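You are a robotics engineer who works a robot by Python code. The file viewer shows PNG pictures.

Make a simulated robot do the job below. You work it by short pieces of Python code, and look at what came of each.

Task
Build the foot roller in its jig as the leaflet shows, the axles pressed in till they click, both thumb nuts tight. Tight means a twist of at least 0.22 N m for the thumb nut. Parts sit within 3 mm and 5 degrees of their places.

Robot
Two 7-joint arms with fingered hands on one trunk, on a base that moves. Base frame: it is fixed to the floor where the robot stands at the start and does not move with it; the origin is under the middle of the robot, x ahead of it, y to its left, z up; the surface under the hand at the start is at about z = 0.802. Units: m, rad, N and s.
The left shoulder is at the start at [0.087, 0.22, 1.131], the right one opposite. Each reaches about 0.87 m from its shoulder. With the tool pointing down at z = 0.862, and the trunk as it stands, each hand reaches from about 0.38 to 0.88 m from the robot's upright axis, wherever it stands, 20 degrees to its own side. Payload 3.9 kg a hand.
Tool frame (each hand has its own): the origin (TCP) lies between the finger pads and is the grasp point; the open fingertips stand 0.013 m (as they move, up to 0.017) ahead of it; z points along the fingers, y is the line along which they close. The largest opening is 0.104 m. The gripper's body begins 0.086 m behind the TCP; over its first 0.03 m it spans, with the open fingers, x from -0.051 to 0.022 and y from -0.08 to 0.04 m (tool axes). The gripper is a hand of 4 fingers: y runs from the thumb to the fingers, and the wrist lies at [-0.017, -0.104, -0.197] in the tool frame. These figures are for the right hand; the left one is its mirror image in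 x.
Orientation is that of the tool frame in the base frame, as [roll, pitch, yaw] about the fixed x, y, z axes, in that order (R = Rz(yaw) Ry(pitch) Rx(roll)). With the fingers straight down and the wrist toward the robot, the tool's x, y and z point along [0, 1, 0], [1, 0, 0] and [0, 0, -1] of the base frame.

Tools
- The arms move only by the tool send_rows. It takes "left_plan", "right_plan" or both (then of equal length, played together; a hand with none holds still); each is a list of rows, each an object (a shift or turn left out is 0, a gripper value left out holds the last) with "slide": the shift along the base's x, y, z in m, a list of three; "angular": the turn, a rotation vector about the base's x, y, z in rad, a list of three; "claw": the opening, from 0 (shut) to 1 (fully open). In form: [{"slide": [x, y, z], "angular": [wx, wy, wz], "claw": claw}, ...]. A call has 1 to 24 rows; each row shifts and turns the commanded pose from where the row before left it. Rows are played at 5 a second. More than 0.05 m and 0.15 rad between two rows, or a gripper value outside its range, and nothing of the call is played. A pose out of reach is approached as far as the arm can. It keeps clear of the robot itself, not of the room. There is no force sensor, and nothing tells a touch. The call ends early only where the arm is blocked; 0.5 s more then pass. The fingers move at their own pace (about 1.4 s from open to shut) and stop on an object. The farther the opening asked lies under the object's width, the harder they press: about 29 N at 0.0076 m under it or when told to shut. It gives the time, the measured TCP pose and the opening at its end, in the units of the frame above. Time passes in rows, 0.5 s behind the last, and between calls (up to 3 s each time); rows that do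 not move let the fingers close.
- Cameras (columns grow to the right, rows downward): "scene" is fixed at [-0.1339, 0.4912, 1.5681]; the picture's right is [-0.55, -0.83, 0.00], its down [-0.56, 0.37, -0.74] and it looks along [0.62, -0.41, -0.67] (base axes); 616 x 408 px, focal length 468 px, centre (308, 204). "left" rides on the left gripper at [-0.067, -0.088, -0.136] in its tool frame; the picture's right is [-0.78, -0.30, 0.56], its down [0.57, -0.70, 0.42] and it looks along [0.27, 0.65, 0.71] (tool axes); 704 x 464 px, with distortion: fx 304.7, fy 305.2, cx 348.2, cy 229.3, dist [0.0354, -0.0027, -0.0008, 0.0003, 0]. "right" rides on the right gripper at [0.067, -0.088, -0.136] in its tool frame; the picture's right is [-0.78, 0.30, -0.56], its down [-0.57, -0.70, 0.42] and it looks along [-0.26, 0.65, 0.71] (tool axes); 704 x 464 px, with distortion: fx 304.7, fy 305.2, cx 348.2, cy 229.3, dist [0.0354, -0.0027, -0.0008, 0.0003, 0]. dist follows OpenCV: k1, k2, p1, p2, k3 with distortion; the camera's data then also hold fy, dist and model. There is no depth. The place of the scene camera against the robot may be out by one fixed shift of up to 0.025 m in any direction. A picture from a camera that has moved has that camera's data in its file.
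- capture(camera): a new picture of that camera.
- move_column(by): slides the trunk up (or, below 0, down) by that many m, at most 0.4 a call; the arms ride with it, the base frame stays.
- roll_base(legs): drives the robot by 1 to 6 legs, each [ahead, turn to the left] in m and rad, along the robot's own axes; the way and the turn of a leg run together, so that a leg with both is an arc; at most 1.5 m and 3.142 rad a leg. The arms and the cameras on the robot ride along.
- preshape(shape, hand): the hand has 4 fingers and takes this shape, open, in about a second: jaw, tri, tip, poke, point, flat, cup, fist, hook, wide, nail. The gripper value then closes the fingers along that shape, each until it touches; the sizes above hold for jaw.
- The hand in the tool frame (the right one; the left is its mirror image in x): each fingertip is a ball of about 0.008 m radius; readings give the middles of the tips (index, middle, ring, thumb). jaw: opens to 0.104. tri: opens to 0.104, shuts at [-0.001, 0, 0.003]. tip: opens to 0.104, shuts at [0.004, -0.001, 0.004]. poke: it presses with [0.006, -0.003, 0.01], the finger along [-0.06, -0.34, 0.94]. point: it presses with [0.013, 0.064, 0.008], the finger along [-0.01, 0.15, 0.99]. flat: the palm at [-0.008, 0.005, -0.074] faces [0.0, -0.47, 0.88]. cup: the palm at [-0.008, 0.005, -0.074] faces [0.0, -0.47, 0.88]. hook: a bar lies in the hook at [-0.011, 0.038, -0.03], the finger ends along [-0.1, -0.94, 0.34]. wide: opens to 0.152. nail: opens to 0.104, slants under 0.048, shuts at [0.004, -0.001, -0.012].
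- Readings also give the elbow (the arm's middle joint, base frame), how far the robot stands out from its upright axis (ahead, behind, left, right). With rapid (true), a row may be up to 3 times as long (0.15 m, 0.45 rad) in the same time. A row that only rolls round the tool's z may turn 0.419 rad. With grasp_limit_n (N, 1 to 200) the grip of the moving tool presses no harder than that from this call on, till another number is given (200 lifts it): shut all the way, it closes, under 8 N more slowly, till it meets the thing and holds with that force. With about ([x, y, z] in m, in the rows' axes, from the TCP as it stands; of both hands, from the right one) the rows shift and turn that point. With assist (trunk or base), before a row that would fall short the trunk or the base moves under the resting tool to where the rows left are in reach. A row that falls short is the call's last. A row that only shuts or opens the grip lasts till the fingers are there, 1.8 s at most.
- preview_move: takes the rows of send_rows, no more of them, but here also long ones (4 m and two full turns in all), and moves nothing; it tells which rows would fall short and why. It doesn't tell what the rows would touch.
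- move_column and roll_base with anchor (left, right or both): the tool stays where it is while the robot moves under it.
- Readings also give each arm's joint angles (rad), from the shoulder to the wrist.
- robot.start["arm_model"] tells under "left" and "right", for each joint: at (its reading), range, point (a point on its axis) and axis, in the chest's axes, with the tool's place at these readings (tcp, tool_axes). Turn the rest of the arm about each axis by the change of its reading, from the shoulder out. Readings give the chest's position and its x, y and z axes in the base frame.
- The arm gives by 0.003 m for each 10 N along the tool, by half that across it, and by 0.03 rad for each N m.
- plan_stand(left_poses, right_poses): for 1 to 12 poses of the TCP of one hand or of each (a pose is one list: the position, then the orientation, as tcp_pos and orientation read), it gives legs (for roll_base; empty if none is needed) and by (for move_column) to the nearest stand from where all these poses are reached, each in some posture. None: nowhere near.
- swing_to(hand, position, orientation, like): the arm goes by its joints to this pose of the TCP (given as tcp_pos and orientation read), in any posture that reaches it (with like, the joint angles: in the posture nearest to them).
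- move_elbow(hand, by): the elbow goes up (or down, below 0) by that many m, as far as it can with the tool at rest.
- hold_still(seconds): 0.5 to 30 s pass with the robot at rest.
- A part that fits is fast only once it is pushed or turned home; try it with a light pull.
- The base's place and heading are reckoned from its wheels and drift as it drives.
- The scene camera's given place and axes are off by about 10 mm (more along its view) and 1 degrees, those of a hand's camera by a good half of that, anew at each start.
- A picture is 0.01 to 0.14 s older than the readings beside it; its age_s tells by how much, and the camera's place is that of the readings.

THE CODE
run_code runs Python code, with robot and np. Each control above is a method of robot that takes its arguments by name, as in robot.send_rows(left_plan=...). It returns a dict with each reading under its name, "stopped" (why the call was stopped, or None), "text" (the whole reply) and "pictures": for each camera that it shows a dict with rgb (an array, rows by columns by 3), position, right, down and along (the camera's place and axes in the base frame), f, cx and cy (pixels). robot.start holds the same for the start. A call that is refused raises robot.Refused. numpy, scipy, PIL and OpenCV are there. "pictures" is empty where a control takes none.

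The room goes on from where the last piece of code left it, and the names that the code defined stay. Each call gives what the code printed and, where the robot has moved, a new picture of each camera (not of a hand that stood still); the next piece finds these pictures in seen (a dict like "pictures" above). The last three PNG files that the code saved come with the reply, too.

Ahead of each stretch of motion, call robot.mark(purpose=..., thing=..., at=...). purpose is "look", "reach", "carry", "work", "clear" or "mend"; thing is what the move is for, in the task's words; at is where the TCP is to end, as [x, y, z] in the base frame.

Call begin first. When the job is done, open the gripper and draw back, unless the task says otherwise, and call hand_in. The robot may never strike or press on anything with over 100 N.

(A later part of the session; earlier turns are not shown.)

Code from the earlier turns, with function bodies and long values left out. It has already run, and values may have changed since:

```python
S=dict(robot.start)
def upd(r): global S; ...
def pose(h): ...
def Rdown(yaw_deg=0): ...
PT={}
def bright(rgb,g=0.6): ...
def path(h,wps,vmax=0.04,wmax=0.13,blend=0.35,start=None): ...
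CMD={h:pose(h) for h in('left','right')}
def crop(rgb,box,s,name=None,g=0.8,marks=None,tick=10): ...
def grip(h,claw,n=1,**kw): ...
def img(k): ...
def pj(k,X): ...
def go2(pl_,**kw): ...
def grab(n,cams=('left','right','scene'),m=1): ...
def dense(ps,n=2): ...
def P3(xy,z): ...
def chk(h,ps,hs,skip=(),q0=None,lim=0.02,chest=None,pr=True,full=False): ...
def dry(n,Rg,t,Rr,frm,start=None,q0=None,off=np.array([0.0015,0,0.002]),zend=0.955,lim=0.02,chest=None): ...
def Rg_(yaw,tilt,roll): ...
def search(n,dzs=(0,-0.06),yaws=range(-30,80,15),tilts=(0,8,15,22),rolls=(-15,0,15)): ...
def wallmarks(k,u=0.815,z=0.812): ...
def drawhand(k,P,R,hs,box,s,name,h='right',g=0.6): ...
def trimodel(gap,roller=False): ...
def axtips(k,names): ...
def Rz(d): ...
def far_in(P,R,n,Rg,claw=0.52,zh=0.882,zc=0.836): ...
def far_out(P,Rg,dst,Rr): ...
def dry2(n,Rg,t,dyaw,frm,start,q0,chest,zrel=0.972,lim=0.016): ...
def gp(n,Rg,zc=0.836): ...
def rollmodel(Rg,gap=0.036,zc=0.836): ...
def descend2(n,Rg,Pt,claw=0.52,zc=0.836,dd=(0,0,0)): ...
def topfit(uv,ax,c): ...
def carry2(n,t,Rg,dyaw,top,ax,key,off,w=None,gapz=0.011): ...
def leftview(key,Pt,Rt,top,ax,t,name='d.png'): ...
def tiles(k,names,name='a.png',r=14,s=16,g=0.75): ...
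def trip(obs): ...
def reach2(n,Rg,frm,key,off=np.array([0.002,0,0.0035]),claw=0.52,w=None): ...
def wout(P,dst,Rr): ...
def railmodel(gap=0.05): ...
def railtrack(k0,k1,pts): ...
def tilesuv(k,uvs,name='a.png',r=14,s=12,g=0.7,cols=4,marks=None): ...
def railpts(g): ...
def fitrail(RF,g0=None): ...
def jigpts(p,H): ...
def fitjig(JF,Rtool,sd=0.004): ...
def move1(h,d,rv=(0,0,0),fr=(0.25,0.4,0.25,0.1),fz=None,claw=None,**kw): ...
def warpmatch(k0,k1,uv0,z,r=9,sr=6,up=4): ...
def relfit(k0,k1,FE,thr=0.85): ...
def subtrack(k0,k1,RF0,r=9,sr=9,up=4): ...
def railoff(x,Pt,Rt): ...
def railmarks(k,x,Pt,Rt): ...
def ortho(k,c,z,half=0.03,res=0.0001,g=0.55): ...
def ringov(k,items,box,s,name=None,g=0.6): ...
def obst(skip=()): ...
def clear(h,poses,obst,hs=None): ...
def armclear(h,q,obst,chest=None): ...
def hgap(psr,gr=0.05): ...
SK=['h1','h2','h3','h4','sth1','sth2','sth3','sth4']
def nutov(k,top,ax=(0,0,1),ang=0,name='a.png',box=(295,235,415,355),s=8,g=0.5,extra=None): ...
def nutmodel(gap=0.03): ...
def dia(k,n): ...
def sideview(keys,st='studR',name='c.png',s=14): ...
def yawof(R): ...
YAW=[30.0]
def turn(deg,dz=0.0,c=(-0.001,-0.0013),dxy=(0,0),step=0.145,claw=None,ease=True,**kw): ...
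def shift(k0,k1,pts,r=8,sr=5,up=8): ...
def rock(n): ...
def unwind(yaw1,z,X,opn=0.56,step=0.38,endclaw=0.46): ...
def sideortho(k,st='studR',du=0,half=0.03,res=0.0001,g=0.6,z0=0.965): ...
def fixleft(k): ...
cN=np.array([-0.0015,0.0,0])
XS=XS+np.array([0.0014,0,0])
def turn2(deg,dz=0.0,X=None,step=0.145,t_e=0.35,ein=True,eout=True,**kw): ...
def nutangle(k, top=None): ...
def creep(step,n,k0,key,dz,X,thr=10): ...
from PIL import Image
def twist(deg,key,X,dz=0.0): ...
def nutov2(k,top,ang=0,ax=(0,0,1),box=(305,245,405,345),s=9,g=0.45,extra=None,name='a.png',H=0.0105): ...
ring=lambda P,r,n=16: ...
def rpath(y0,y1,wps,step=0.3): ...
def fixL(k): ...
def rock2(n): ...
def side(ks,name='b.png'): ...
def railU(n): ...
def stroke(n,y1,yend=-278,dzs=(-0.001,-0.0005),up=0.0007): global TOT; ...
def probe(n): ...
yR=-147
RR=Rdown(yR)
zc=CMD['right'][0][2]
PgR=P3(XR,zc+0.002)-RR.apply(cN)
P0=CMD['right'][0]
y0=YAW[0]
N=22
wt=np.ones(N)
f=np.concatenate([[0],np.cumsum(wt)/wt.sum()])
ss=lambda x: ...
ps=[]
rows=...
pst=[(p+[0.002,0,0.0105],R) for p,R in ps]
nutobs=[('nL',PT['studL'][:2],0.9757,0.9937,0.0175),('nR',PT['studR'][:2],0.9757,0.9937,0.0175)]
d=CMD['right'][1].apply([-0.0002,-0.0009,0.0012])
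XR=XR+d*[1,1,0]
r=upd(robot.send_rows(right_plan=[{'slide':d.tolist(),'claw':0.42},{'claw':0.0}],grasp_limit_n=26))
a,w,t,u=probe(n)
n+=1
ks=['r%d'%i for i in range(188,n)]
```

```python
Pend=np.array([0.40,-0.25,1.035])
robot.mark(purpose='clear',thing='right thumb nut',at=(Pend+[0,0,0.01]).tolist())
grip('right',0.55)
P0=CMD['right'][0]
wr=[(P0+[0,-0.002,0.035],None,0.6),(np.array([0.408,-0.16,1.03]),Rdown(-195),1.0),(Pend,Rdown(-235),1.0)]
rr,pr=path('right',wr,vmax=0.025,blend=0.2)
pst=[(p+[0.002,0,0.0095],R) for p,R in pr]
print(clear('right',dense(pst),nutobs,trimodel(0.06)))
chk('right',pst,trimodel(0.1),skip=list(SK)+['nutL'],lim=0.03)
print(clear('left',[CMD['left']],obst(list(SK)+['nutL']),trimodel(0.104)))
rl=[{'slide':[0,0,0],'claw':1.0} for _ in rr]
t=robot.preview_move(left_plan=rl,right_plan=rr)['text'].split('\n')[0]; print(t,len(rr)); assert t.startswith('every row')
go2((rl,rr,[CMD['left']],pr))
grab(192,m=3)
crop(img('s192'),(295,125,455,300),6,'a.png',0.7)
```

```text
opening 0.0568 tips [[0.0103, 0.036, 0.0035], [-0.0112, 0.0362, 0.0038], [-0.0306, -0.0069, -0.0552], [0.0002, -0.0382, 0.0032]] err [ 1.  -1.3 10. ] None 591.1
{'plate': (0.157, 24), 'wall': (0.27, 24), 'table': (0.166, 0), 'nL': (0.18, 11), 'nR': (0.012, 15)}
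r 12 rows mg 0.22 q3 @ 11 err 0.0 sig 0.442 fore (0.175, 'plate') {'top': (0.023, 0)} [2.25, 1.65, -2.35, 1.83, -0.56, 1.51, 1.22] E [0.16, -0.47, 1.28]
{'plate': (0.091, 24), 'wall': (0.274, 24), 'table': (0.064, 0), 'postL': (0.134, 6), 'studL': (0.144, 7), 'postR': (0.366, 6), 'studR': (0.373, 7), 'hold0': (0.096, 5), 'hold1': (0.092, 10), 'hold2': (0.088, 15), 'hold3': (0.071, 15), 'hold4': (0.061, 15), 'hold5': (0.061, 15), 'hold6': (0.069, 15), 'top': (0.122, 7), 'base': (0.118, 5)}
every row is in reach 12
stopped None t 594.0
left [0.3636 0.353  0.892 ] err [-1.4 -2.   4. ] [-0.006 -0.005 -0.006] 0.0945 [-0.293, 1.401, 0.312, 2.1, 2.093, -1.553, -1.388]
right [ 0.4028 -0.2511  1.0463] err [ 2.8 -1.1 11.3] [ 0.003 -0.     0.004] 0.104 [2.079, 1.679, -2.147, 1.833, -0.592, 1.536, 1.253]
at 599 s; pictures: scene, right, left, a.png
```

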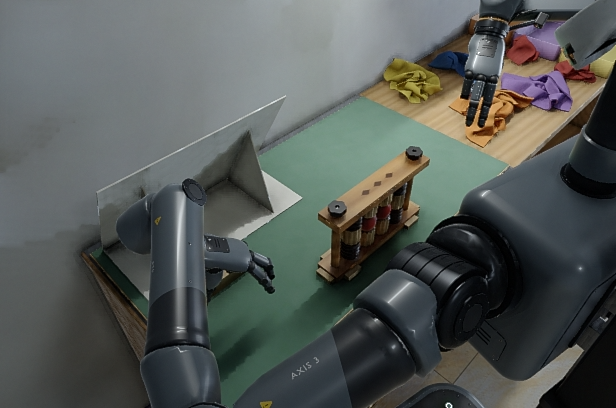

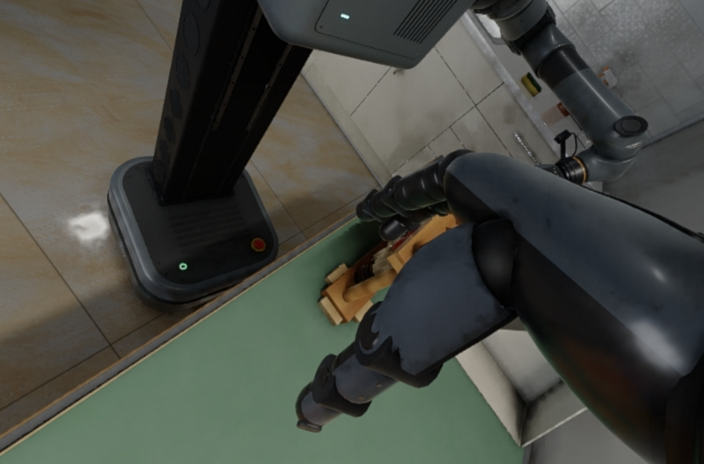

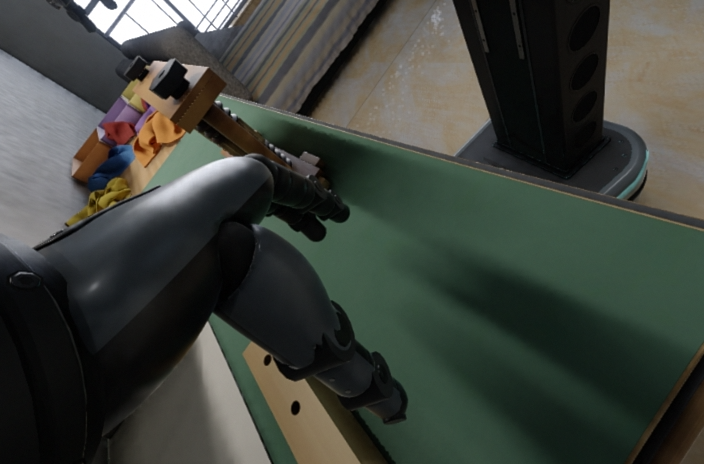

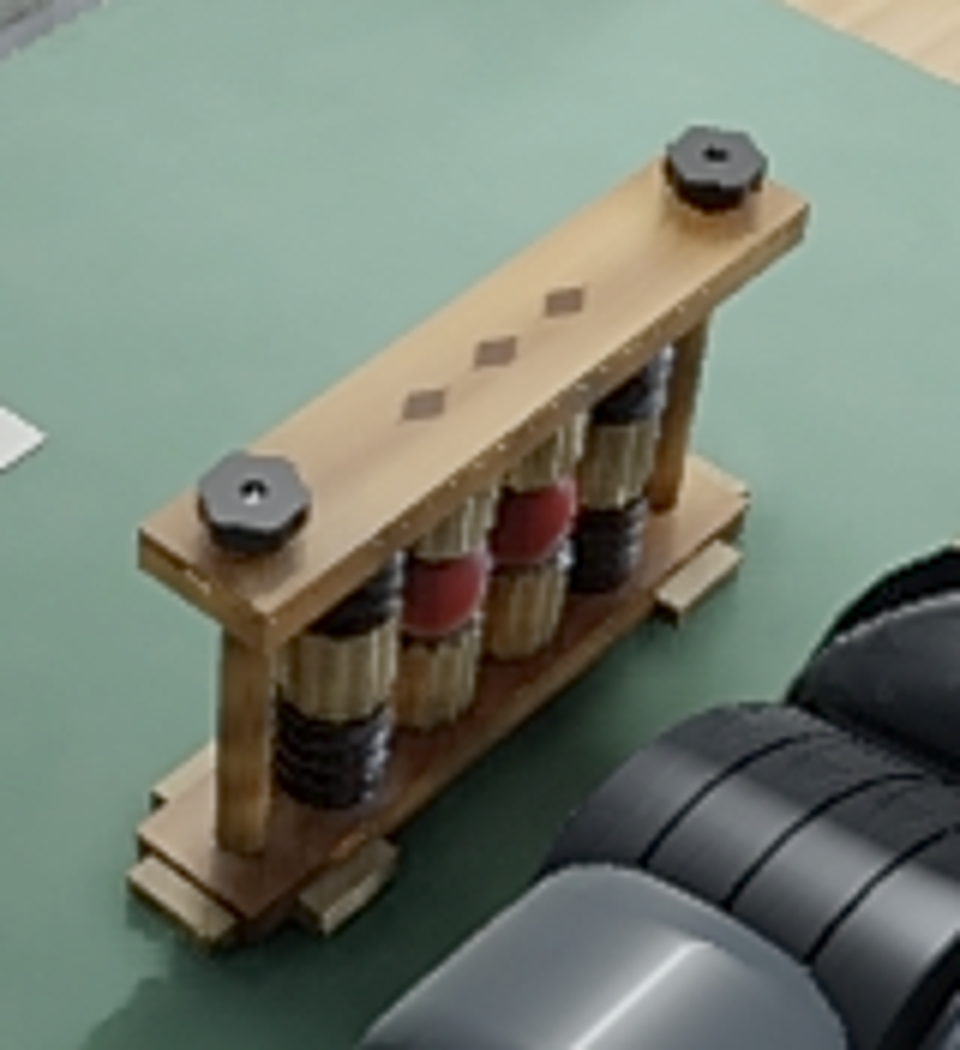

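```python
print('diamonds',shift('s122','s192',pj('s122',[PT['D1'],PT['D2'],PT['D3']]),r=5))
print('base corners',shift('s122','s192',pj('s122',[PT['bFL'],PT['bNL'],PT['bNR']]),r=5))
rock2(192)
side(['l170','l192'])
st=robot.start['pictures']['scene']['rgb']
Image.fromarray(np.hstack([bright(st,0.8),bright(img('s192'),0.8)])).save('a.png')
crop(img('r192'),(300,200,470,340),6,'c.png',0.6)
```

```text
diamonds [(np.float64(-0.25), np.float64(-0.25), 0.99), (np.float64(-0.38), np.float64(-0.12), 0.99), (np.float64(-0.25), np.float64(-0.12), 0.99)]
base corners [(np.float64(-0.12), np.float64(-0.12), 0.99), (np.float64(-0.12), np.float64(0.0), 0.96), (np.float64(0.0), np.float64(0.0), 0.99)]
rail U mm [(1.3, 0.99), (1.2, 0.98), (1.4, 0.98)] cam [(np.float64(-0.25), np.float64(0.0), 0.99)]
at 599 s; pictures: b.png, a.png, c.png
```

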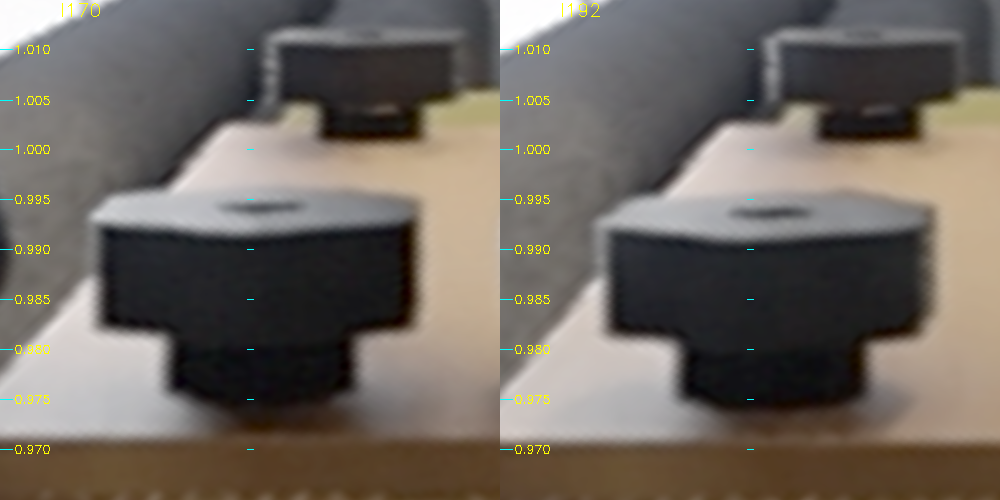

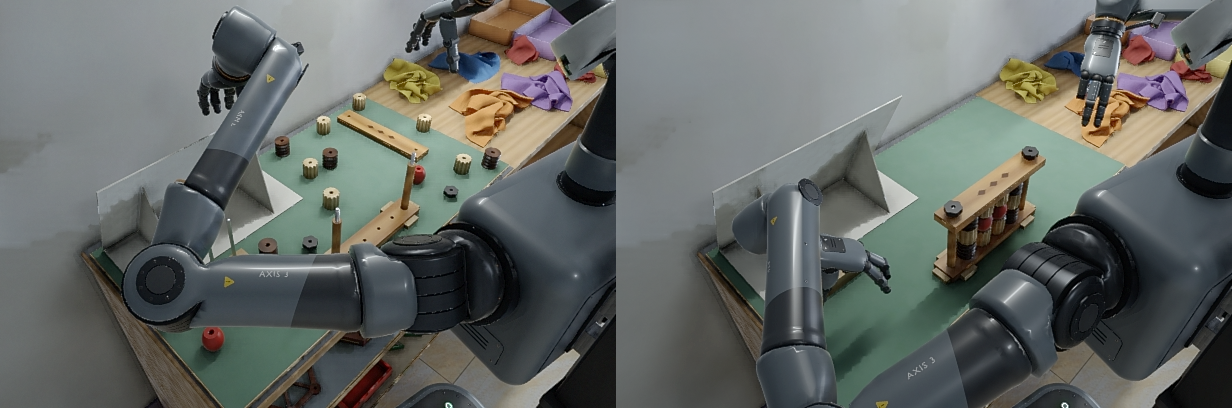

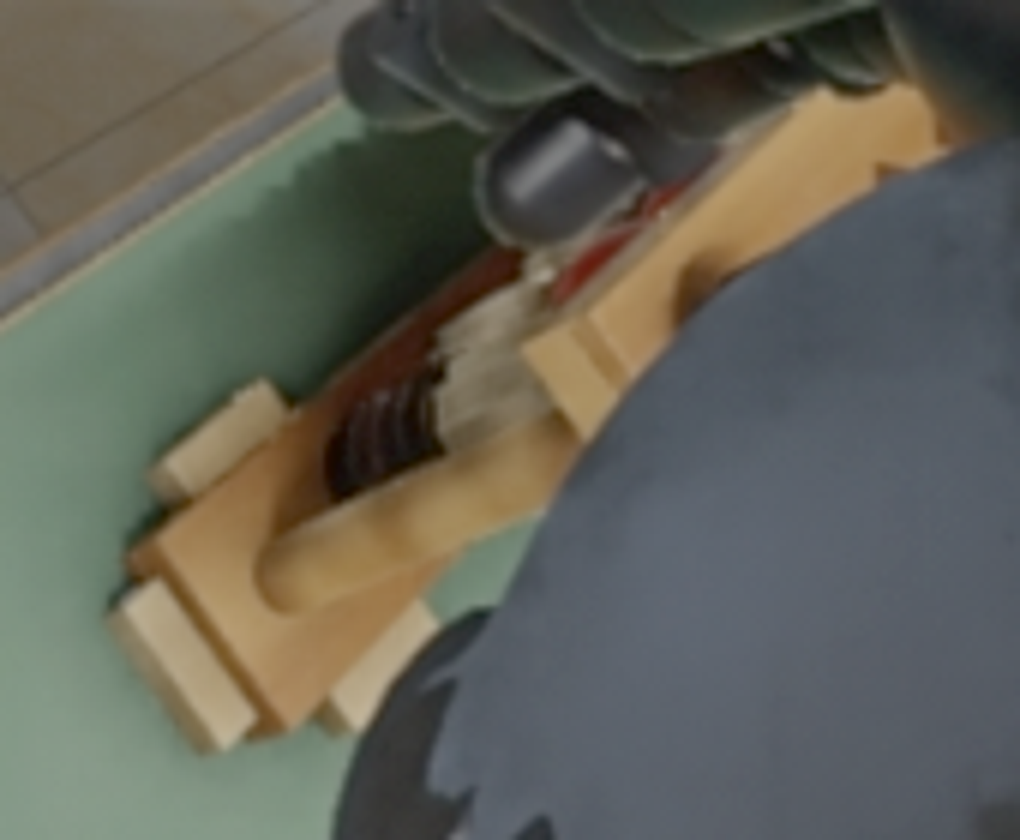

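Request:
hand_in()

```text
Handed in.
```

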